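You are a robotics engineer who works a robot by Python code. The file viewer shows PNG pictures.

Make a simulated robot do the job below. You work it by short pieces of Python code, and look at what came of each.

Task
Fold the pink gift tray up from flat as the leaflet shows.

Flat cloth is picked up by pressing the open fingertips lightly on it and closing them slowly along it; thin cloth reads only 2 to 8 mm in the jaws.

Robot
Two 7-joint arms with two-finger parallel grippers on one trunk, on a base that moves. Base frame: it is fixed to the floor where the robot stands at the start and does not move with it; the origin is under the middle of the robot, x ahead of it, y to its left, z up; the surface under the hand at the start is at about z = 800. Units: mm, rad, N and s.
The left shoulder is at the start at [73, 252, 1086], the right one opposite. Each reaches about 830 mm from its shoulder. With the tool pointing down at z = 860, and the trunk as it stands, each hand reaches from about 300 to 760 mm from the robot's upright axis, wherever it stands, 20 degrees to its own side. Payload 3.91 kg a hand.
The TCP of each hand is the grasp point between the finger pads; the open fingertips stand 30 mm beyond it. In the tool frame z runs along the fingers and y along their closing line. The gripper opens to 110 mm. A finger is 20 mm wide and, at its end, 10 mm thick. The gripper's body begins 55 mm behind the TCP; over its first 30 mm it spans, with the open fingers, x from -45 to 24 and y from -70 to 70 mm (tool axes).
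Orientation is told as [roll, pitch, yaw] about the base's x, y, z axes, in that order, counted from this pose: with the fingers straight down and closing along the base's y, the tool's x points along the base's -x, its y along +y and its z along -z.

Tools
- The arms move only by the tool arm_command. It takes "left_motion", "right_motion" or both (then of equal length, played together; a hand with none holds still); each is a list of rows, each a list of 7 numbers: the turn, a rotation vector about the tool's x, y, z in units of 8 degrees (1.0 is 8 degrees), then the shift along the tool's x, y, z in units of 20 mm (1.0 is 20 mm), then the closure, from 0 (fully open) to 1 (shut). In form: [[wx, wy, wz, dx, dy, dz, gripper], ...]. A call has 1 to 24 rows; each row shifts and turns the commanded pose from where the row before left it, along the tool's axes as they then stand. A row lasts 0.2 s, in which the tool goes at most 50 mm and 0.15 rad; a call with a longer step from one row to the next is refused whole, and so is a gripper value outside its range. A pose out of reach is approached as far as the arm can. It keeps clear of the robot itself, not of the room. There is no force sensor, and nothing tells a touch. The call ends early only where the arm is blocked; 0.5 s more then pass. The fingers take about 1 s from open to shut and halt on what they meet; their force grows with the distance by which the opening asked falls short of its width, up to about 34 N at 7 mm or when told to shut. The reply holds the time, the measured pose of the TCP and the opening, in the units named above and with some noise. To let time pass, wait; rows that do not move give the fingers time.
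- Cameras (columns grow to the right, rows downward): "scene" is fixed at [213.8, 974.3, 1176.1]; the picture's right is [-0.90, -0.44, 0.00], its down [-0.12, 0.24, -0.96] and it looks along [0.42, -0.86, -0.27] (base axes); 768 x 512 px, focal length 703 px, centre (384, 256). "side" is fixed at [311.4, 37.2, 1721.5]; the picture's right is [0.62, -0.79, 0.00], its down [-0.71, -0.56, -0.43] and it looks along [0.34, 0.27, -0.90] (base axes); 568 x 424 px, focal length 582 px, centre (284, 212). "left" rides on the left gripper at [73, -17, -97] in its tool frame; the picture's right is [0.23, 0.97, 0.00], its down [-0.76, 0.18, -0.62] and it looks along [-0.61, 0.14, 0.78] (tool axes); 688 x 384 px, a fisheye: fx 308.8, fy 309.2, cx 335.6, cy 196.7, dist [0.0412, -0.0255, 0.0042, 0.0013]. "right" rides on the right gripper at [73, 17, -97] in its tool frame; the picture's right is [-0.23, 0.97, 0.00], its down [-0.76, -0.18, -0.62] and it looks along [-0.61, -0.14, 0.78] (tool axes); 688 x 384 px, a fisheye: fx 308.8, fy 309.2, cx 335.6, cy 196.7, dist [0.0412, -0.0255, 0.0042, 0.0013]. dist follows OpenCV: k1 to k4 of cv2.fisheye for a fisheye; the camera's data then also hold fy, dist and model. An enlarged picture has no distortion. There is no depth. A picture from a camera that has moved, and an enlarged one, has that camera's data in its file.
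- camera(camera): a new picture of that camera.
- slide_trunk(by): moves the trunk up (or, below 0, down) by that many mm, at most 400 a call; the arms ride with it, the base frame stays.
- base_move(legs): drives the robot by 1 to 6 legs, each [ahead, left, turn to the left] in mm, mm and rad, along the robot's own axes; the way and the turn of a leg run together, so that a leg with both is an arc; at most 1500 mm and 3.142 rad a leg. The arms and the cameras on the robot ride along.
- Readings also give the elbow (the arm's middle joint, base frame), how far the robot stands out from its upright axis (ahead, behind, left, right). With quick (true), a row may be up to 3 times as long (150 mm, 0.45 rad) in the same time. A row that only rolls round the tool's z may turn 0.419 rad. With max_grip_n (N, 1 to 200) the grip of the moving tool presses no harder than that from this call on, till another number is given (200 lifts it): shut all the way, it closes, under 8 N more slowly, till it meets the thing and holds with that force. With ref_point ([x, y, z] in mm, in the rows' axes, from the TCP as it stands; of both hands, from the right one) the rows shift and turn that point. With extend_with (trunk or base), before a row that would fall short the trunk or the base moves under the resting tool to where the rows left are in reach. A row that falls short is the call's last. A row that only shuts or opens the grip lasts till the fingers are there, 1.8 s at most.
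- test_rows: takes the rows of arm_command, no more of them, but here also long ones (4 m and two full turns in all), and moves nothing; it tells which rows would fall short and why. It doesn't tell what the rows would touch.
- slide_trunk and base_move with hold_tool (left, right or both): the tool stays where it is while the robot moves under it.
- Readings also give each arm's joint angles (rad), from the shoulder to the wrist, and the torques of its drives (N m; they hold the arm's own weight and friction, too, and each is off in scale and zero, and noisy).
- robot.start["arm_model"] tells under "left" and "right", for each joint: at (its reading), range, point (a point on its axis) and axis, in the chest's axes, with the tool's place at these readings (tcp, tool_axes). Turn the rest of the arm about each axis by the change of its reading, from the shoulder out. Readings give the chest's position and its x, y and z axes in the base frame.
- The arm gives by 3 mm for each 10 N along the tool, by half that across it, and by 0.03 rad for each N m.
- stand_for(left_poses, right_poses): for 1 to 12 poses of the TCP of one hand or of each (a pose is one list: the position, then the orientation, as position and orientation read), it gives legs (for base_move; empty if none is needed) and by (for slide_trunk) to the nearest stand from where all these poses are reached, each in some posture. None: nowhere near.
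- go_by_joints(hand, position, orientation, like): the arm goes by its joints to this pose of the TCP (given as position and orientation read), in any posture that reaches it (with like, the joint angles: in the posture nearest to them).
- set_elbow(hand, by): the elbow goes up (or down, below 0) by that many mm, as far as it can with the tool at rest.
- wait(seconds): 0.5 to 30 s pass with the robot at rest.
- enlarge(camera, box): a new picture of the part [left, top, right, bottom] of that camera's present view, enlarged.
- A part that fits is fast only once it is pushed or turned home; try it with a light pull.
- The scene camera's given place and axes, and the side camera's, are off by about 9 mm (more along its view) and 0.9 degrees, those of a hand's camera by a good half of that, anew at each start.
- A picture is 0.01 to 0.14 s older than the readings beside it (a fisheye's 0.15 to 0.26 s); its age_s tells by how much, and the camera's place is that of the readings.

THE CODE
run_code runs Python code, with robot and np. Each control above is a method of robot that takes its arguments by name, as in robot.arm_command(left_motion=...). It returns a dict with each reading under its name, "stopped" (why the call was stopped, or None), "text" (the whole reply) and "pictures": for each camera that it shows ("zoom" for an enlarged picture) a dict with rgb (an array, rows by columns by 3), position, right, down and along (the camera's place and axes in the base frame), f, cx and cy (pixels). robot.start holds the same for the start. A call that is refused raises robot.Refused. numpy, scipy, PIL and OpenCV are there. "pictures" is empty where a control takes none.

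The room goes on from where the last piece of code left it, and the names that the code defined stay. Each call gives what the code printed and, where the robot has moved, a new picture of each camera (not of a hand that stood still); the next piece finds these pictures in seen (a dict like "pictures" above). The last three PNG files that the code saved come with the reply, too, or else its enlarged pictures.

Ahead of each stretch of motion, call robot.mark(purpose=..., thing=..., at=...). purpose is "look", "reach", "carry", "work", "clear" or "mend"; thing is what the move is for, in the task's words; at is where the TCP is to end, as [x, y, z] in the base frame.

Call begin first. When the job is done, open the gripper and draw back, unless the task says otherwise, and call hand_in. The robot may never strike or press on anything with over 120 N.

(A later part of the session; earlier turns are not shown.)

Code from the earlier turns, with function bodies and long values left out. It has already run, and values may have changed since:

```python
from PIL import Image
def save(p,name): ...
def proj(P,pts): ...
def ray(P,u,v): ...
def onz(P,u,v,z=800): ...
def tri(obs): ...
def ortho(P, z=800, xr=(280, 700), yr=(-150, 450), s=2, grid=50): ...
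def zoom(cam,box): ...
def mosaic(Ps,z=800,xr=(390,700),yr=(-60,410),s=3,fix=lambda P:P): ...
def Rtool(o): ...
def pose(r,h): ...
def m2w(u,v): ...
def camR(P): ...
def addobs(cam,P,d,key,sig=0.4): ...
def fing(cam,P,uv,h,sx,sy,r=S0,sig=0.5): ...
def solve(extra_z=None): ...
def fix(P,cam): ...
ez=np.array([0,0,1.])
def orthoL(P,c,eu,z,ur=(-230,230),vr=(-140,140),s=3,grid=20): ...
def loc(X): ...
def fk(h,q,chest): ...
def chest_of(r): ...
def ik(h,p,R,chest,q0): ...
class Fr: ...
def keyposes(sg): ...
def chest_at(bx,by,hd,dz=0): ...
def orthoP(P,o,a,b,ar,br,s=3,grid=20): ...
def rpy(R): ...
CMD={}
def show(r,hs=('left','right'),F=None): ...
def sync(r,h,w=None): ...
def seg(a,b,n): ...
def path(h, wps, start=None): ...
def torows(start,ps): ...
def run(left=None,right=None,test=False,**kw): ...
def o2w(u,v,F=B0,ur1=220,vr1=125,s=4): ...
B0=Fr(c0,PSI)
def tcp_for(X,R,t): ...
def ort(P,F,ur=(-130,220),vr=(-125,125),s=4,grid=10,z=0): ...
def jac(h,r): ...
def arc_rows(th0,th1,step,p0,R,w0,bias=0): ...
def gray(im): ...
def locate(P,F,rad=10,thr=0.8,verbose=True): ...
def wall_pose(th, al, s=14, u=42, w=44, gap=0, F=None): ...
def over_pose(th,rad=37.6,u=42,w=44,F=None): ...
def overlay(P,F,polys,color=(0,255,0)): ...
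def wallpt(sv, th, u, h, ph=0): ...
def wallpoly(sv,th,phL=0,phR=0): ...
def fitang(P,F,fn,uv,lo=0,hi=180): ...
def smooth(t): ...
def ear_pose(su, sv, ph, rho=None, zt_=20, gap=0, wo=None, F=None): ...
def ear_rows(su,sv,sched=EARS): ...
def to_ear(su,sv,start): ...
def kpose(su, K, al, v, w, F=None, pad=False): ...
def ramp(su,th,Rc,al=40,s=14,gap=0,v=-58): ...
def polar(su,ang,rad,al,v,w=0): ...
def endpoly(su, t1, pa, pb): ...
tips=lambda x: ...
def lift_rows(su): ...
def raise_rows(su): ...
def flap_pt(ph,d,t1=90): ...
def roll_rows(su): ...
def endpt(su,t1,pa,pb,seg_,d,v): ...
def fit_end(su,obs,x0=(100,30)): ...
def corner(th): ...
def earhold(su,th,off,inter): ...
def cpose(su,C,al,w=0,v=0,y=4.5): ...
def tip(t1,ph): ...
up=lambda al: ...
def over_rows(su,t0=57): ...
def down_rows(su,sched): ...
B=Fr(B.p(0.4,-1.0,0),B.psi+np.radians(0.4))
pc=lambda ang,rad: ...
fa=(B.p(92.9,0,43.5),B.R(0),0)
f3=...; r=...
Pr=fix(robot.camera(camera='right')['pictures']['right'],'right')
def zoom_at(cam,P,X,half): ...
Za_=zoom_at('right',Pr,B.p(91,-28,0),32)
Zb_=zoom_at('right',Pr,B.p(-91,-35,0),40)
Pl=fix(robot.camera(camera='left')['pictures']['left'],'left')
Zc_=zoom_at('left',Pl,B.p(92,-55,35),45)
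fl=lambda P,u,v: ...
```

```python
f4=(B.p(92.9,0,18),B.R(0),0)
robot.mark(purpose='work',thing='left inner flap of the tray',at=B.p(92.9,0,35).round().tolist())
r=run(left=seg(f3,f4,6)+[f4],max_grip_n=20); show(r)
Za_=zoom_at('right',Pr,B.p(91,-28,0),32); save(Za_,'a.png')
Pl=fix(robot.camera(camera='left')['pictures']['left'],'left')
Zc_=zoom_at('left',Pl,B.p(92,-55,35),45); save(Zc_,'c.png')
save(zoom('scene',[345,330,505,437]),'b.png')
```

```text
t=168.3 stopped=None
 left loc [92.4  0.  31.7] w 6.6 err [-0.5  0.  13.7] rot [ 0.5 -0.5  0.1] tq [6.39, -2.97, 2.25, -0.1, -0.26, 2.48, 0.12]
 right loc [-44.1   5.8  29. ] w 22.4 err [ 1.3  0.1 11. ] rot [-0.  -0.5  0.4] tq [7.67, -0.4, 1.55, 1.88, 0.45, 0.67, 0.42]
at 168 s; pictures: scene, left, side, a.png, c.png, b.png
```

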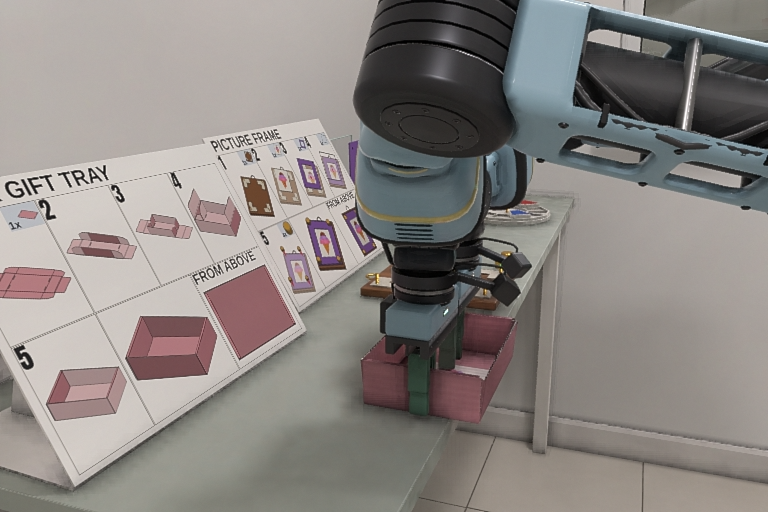

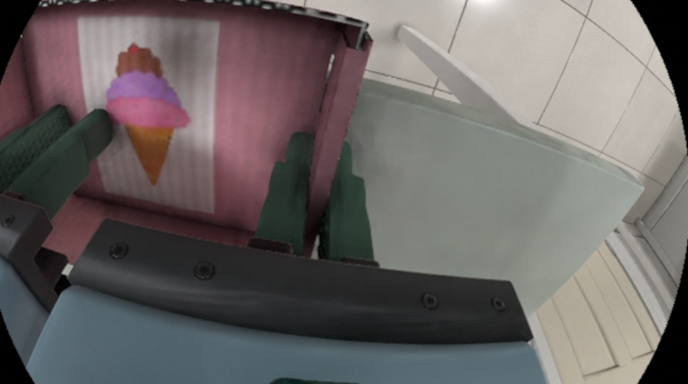

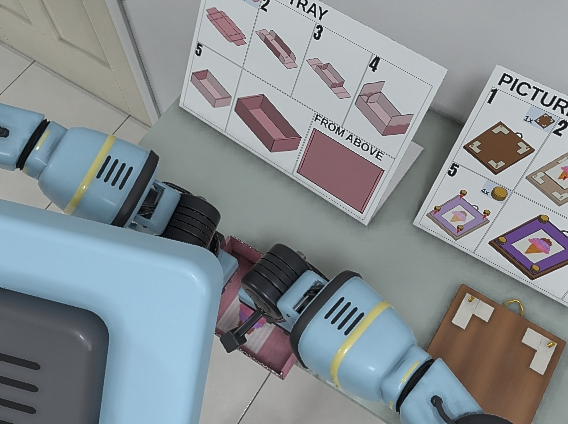

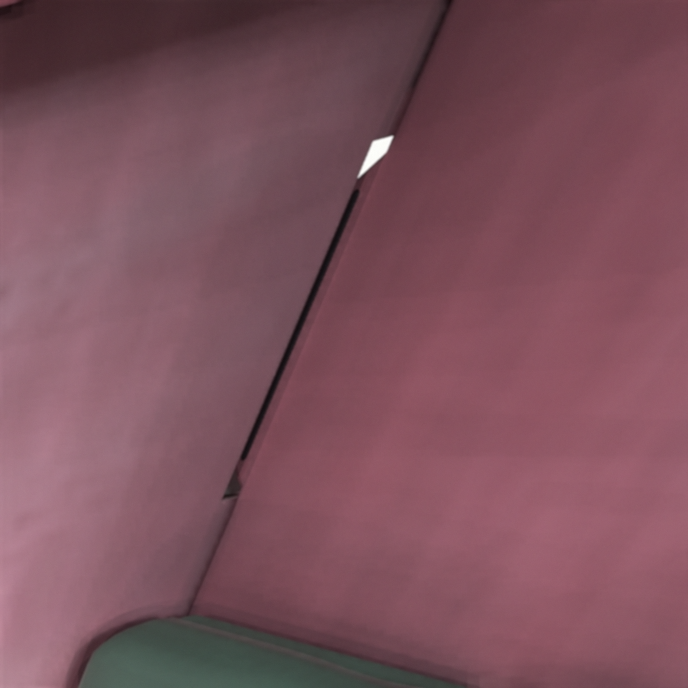

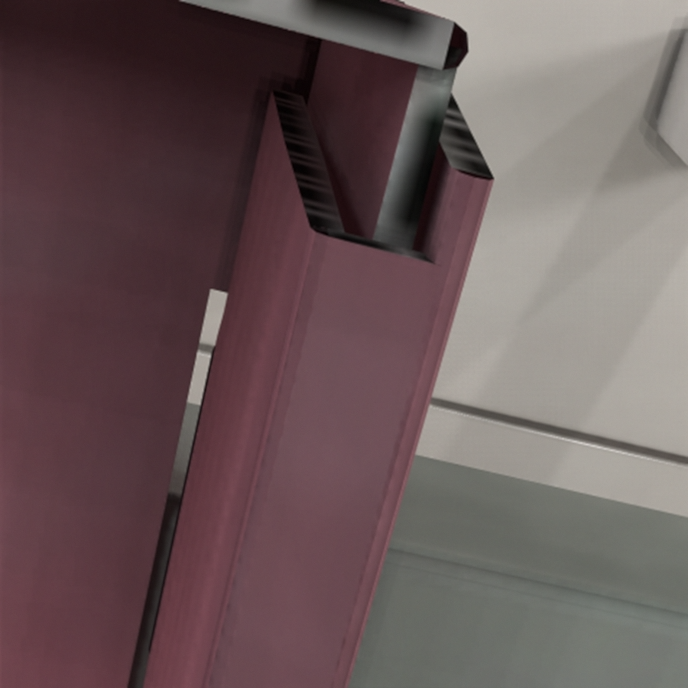

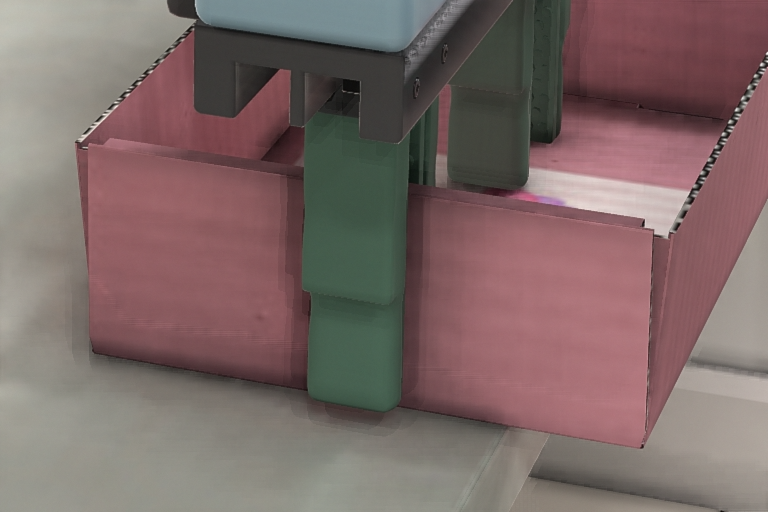

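```python
P_=lambda z,w,u=92.6:(B.p(u,0,z),B.R(0),w)
robot.mark(purpose='clear',thing='left inner flap of the tray',at=B.p(92.6,0,34).round().tolist())
r=run(left=[P_(22.5,0),P_(27,0),P_(27.5,11),P_(29.5,16),P_(33,22),P_(35,22)]); show(r)
Za_=zoom_at('right',Pr,B.p(91,-28,0),32); save(Za_,'a.png')
save(zoom('left',[230,0,420,260]),'c.png')
save(zoom('scene',[345,330,505,437]),'b.png')
```

```text
t=170.2 stopped=None
 left loc [91.  -1.1 34.5] w 21.5 err [-1.6 -1.1 -0.5] rot [-0.1 -0.3  0.1] tq [17.6, 0.09, 6.89, -1.23, -0.01, -0.03, 0.05]
 right loc [-44.1   5.9  29. ] w 22.4 err [ 1.3  0.2 11. ] rot [ 0.1 -0.2  0.4] tq [7.19, 0.07, 1.17, -0.41, -0.3, 0.59, 0.4]
at 170 s; pictures: scene, left, side, a.png, c.png, b.png
```

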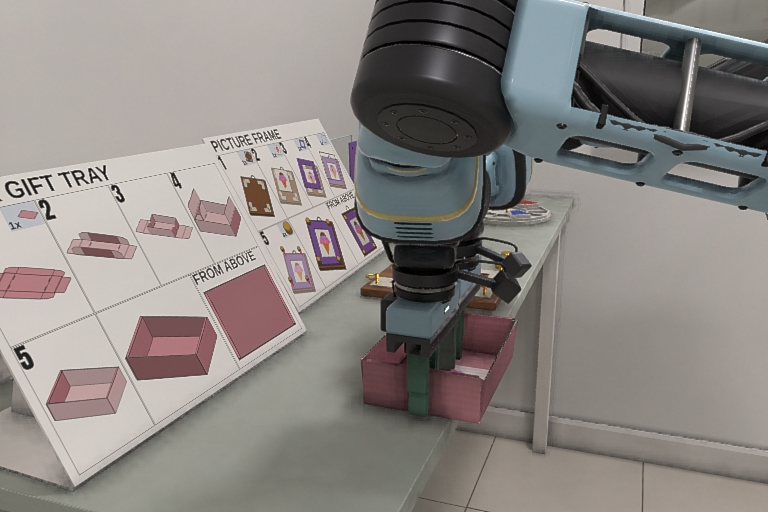

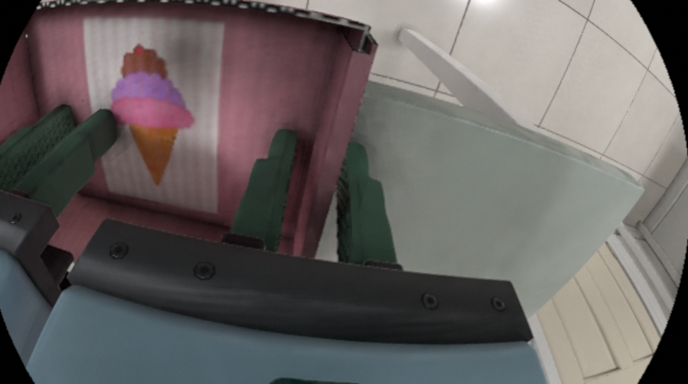

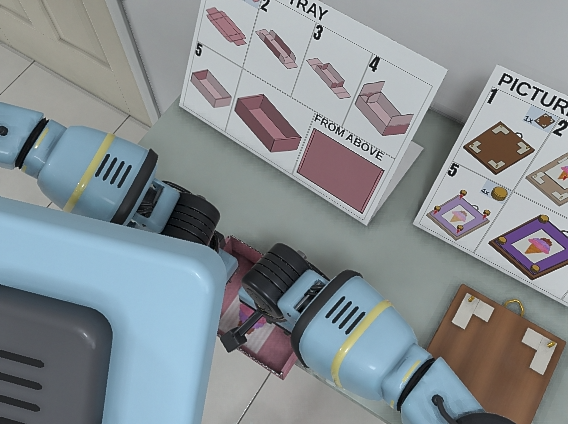

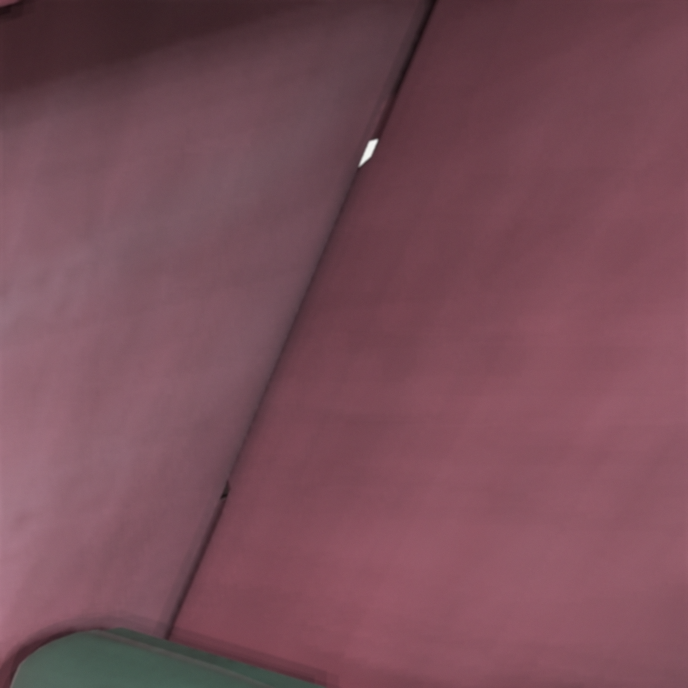

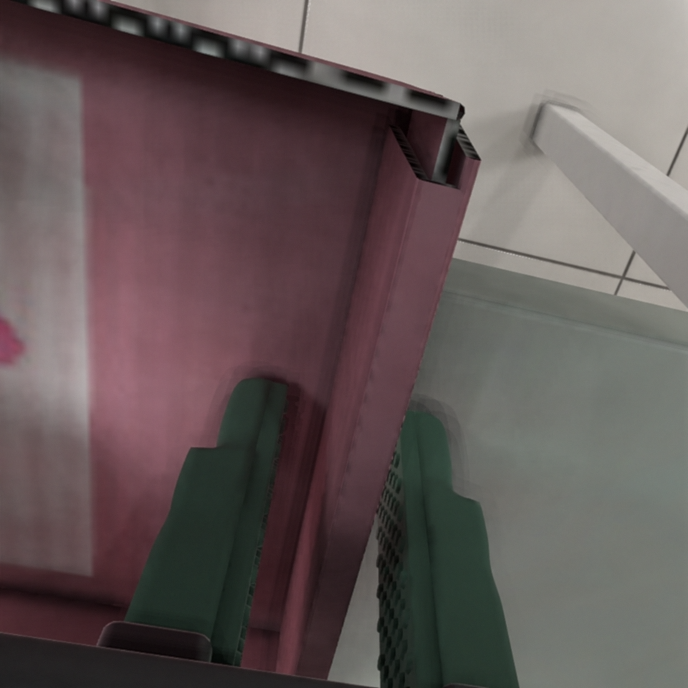

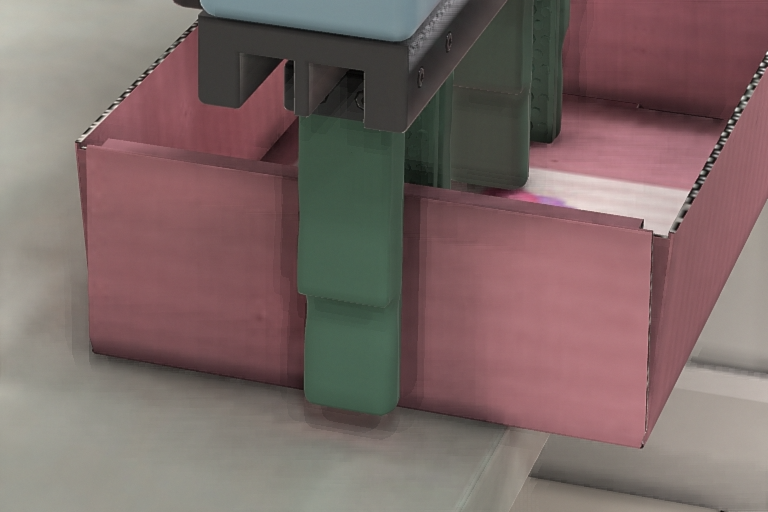

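```python
Zb_=zoom_at('right',Pr,B.p(-91,-35,0),40); save(Zb_,'a.png')
save(zoom('scene',[450,345,520,395]),'b.png')
save(zoom('scene',[460,305,530,365]),'c.png')
print(B.l(Za_['position']), fl(Za_,378,139).round(2),fl(Za_,369,140).round(2))
```

```text
[-26.9585352  -62.95700012 123.76903856] [ 88.91 -47.62   0.  ] [ 88.19 -47.72   0.  ]
at 170 s; pictures: a.png, b.png, c.png
```

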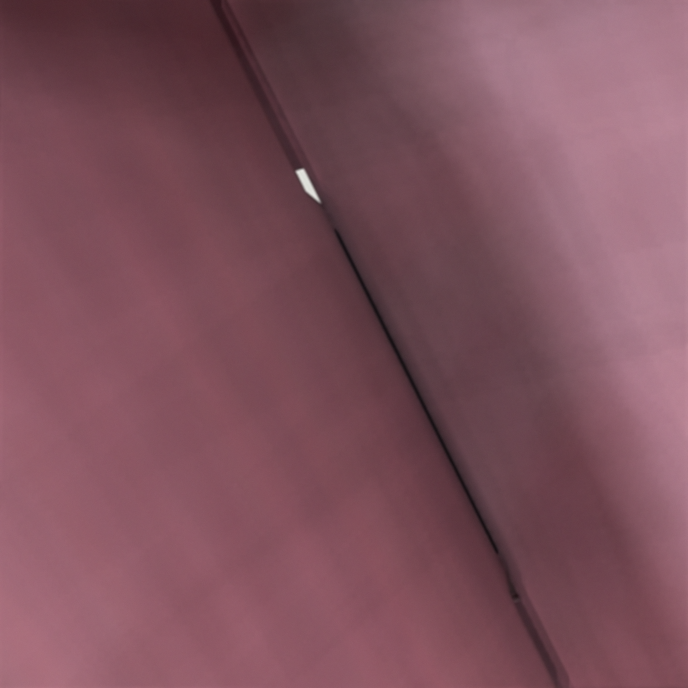

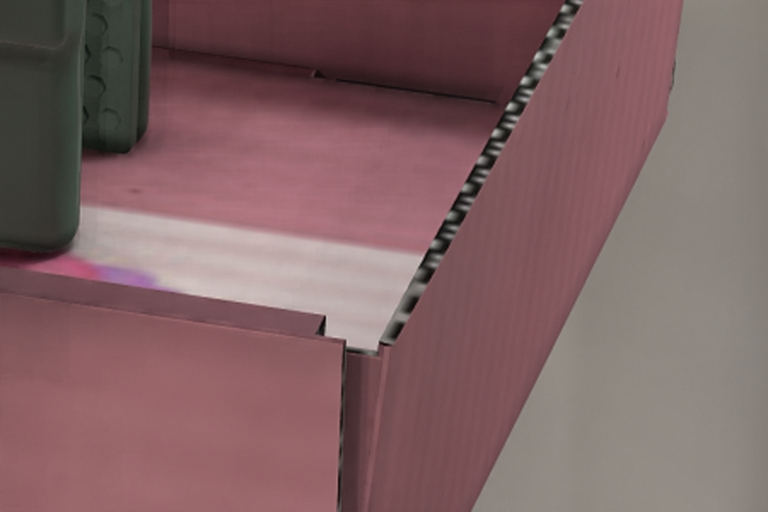

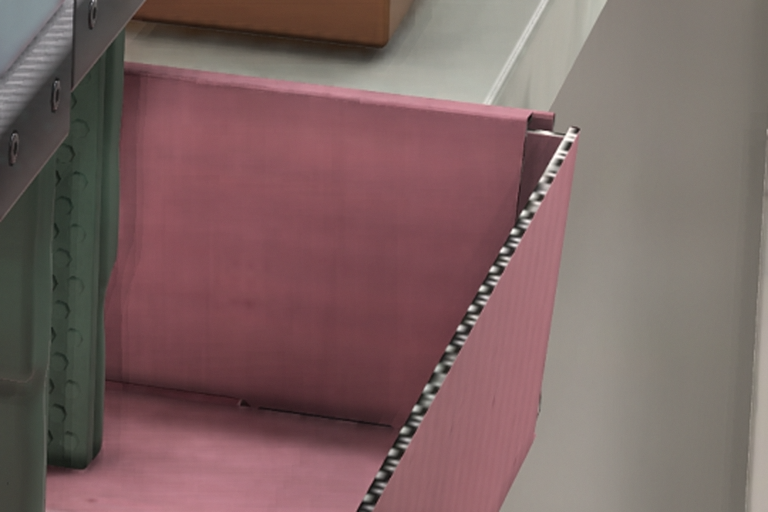

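```python
L=path('left',[(B.p(92.6,0,45),B.R(0),24,10),(B.p(92.6,0,95),B.R(0),24,17),(B.p(130,-10,140),B.R(0),60,30),(B.p(215,-45,225),B.R(0),110,36)])
t=run(left=L,test=True)
if 'every row is in reach' in t['text']:
    robot.mark(purpose='clear',thing='pink gift tray',at=L[-1][0].round().tolist())
    r=run(left=L,max_grip_n=200); show(r)
    pr=CMD['right'][0]+5.5*ez; dv=-24*B.eu+52*B.ev; dn=dv/np.linalg.norm(dv)
    Rr=path('right',[(pr,None,None,3),(pr+5*dn,None,None,2.5),(pr+dv-5*dn,None,None,7),(pr+dv,None,None,2.5)])
    t=run(right=Rr,test=True)
    if 'every row is in reach' in t['text']:
        robot.mark(purpose='carry',thing='pink gift tray',at=(pr+dv+6*ez).round().tolist())
        r=run(right=Rr); B=Fr(B.c+dv,B.psi); show(r)
        Frr=locate(fix(zoom('right',[290,0,620,230]),'right'),B,thr=0.7)
        save(zoom('scene',[300,280,520,427]),'a.png')
```

```text
every row is in reach
t=172.7 stopped=None
 left loc [213.6 -46.6 225.3] w 109.7 err [-1.4 -1.6  0.3] rot [ 0.  -0.2  0. ] tq [13.16, -3.49, 6.63, -2.64, -0.04, 0.02, 0.13]
 right loc [-44.1   6.   29. ] w 22.4 err [ 1.4  0.3 11. ] rot [ 0.1 -0.2  0.4] tq [7.53, 1.22, 0.58, 0.04, -0.29, 0.59, 0.37]
every row is in reach
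t=175.6 stopped=None
 left loc [238.  -98.6 225. ] w 109.7 err [-1.  -1.6  0. ] rot [ 0.  -0.1  0.1] tq [13.45, -2.96, 6.83, -2.2, -0.09, 0.05, 0.09]
 right loc [-43.3   5.8  29.4] w 22.0 err [2.2 0.1 5.9] rot [0.1 0.2 0.3] tq [12.59, 3.59, 3.93, -1.9, -0.98, 0.06, 0.3]
too few 0
at 176 s; pictures: scene, right, left, side, a.png
```

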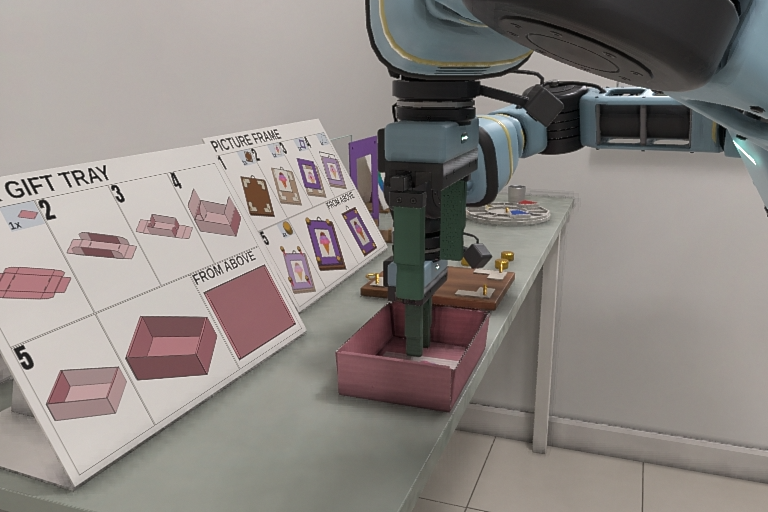

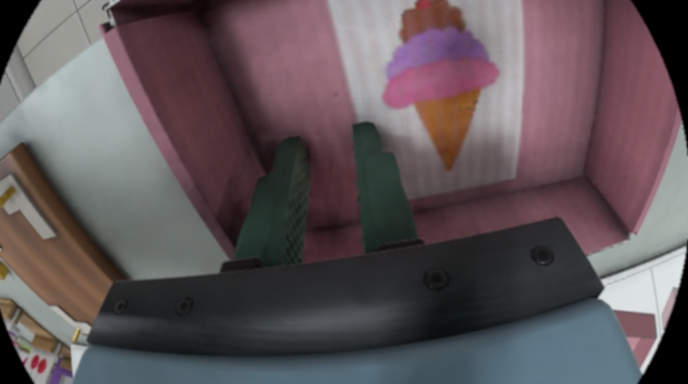

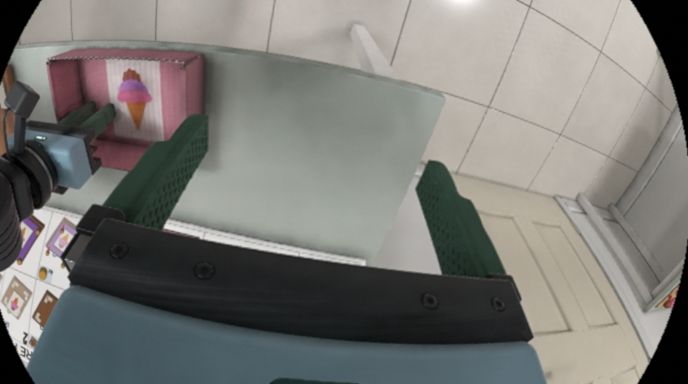

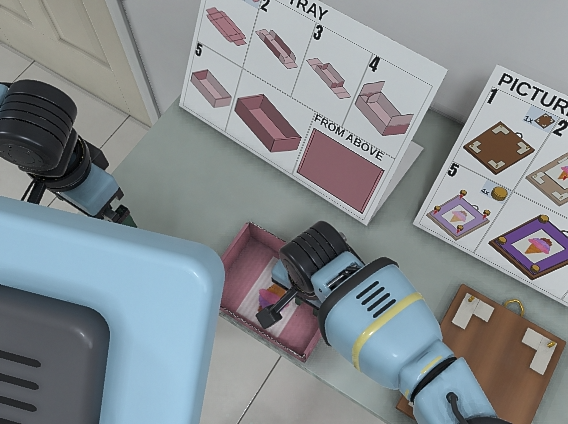

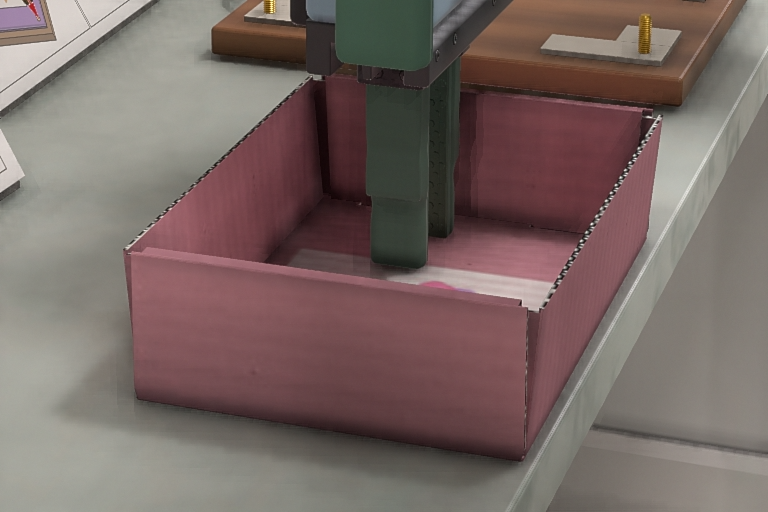

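```python
pr=CMD['right'][0]
Rr=path('right',[(pr+14*ez,None,22,7),(pr+78*ez,None,22,22),(pr+125*ez-35*B.eu-15*B.ev,None,60,30),(pr+205*ez-135*B.eu-70*B.ev,None,110,36)])
t=run(right=Rr,test=True)
if 'every row is in reach' in t['text']:
    robot.mark(purpose='clear',thing='pink gift tray',at=Rr[-1][0].round().tolist())
    r=run(right=Rr); r=robot.wait(seconds=3); show(r)
Zsi=fix(zoom('side',[205,210,365,370]),'side'); Fsi=locate(Zsi,Fr(B.p(4,-10,0),B.psi),thr=0.7,rad=12)
if Fsi: B=Fsi
PL=wallpoly(1,85,90,90)[:1]+wallpoly(-1,85,90,90)[:1]+endpoly(1,90,90,90)[:1]+endpoly(-1,90,90,90)[:1]
save(Zsi,'a.png'); Zsc=fix(zoom('scene',[320,290,510,417]),'scene'); Image.fromarray(overlay(Zsc,B,PL)).save('b.png')
save(zoom('right',[380,20,600,200]),'c.png'); print(B0.l(B.c))
```

```text
every row is in reach
t=181.5 stopped=None
 left loc [239.5 -97.7 224.8] w 109.7 err [ 0.5 -0.7 -0.2] rot [0.  0.  0.1] tq [13.51, -2.89, 6.97, -2.23, -0.09, 0.06, 0.1]
 right loc [-181.2  -65.1  228.9] w 109.8 err [-0.8 -0.8  0.4] rot [0.1 0.2 0.3] tq [14.34, -0.04, 7.26, -2.19, -0.03, -0.2, 0.35]
n 6 shift [ 5.9 -3.1] turn deg 1.11 rms 0.19 scale 0.998
[ 46.90421255 -18.15217087   0.5       ]
at 181 s; pictures: scene, right, side, a.png, b.png, c.png
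```

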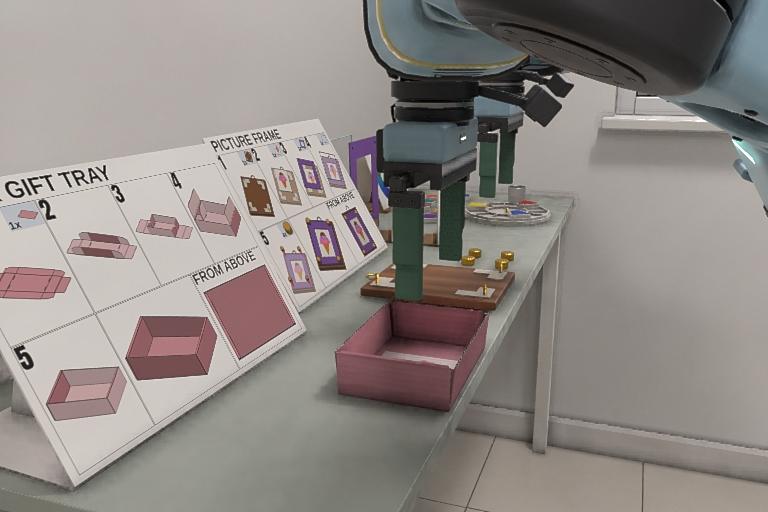

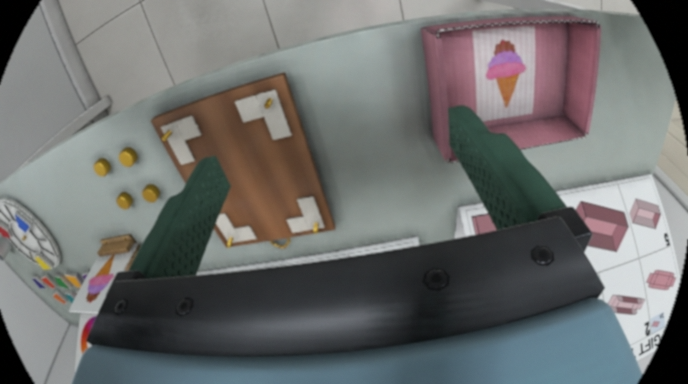

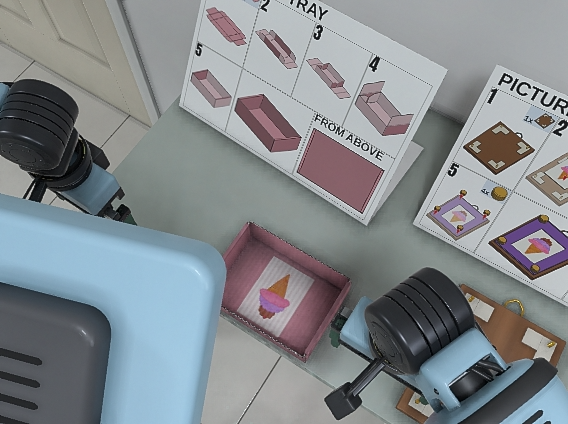

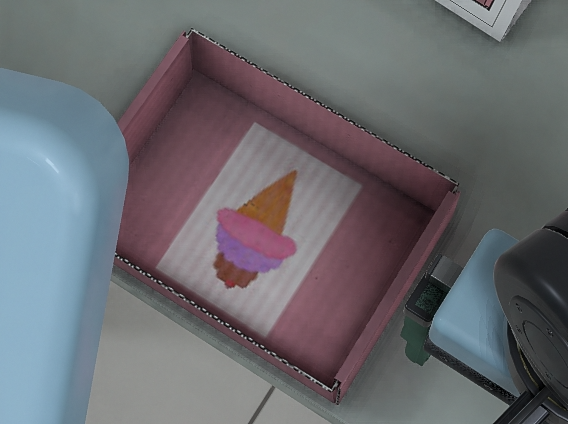

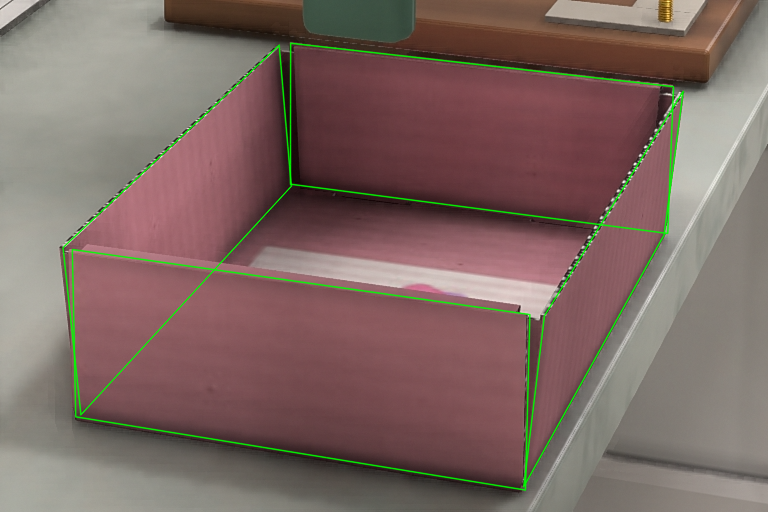

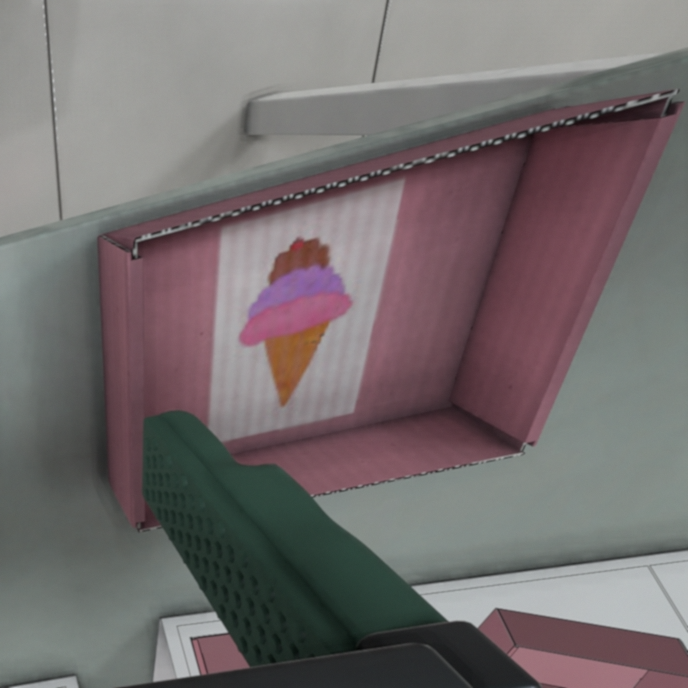

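Request:
hand_in()

```text
Handed in.
```

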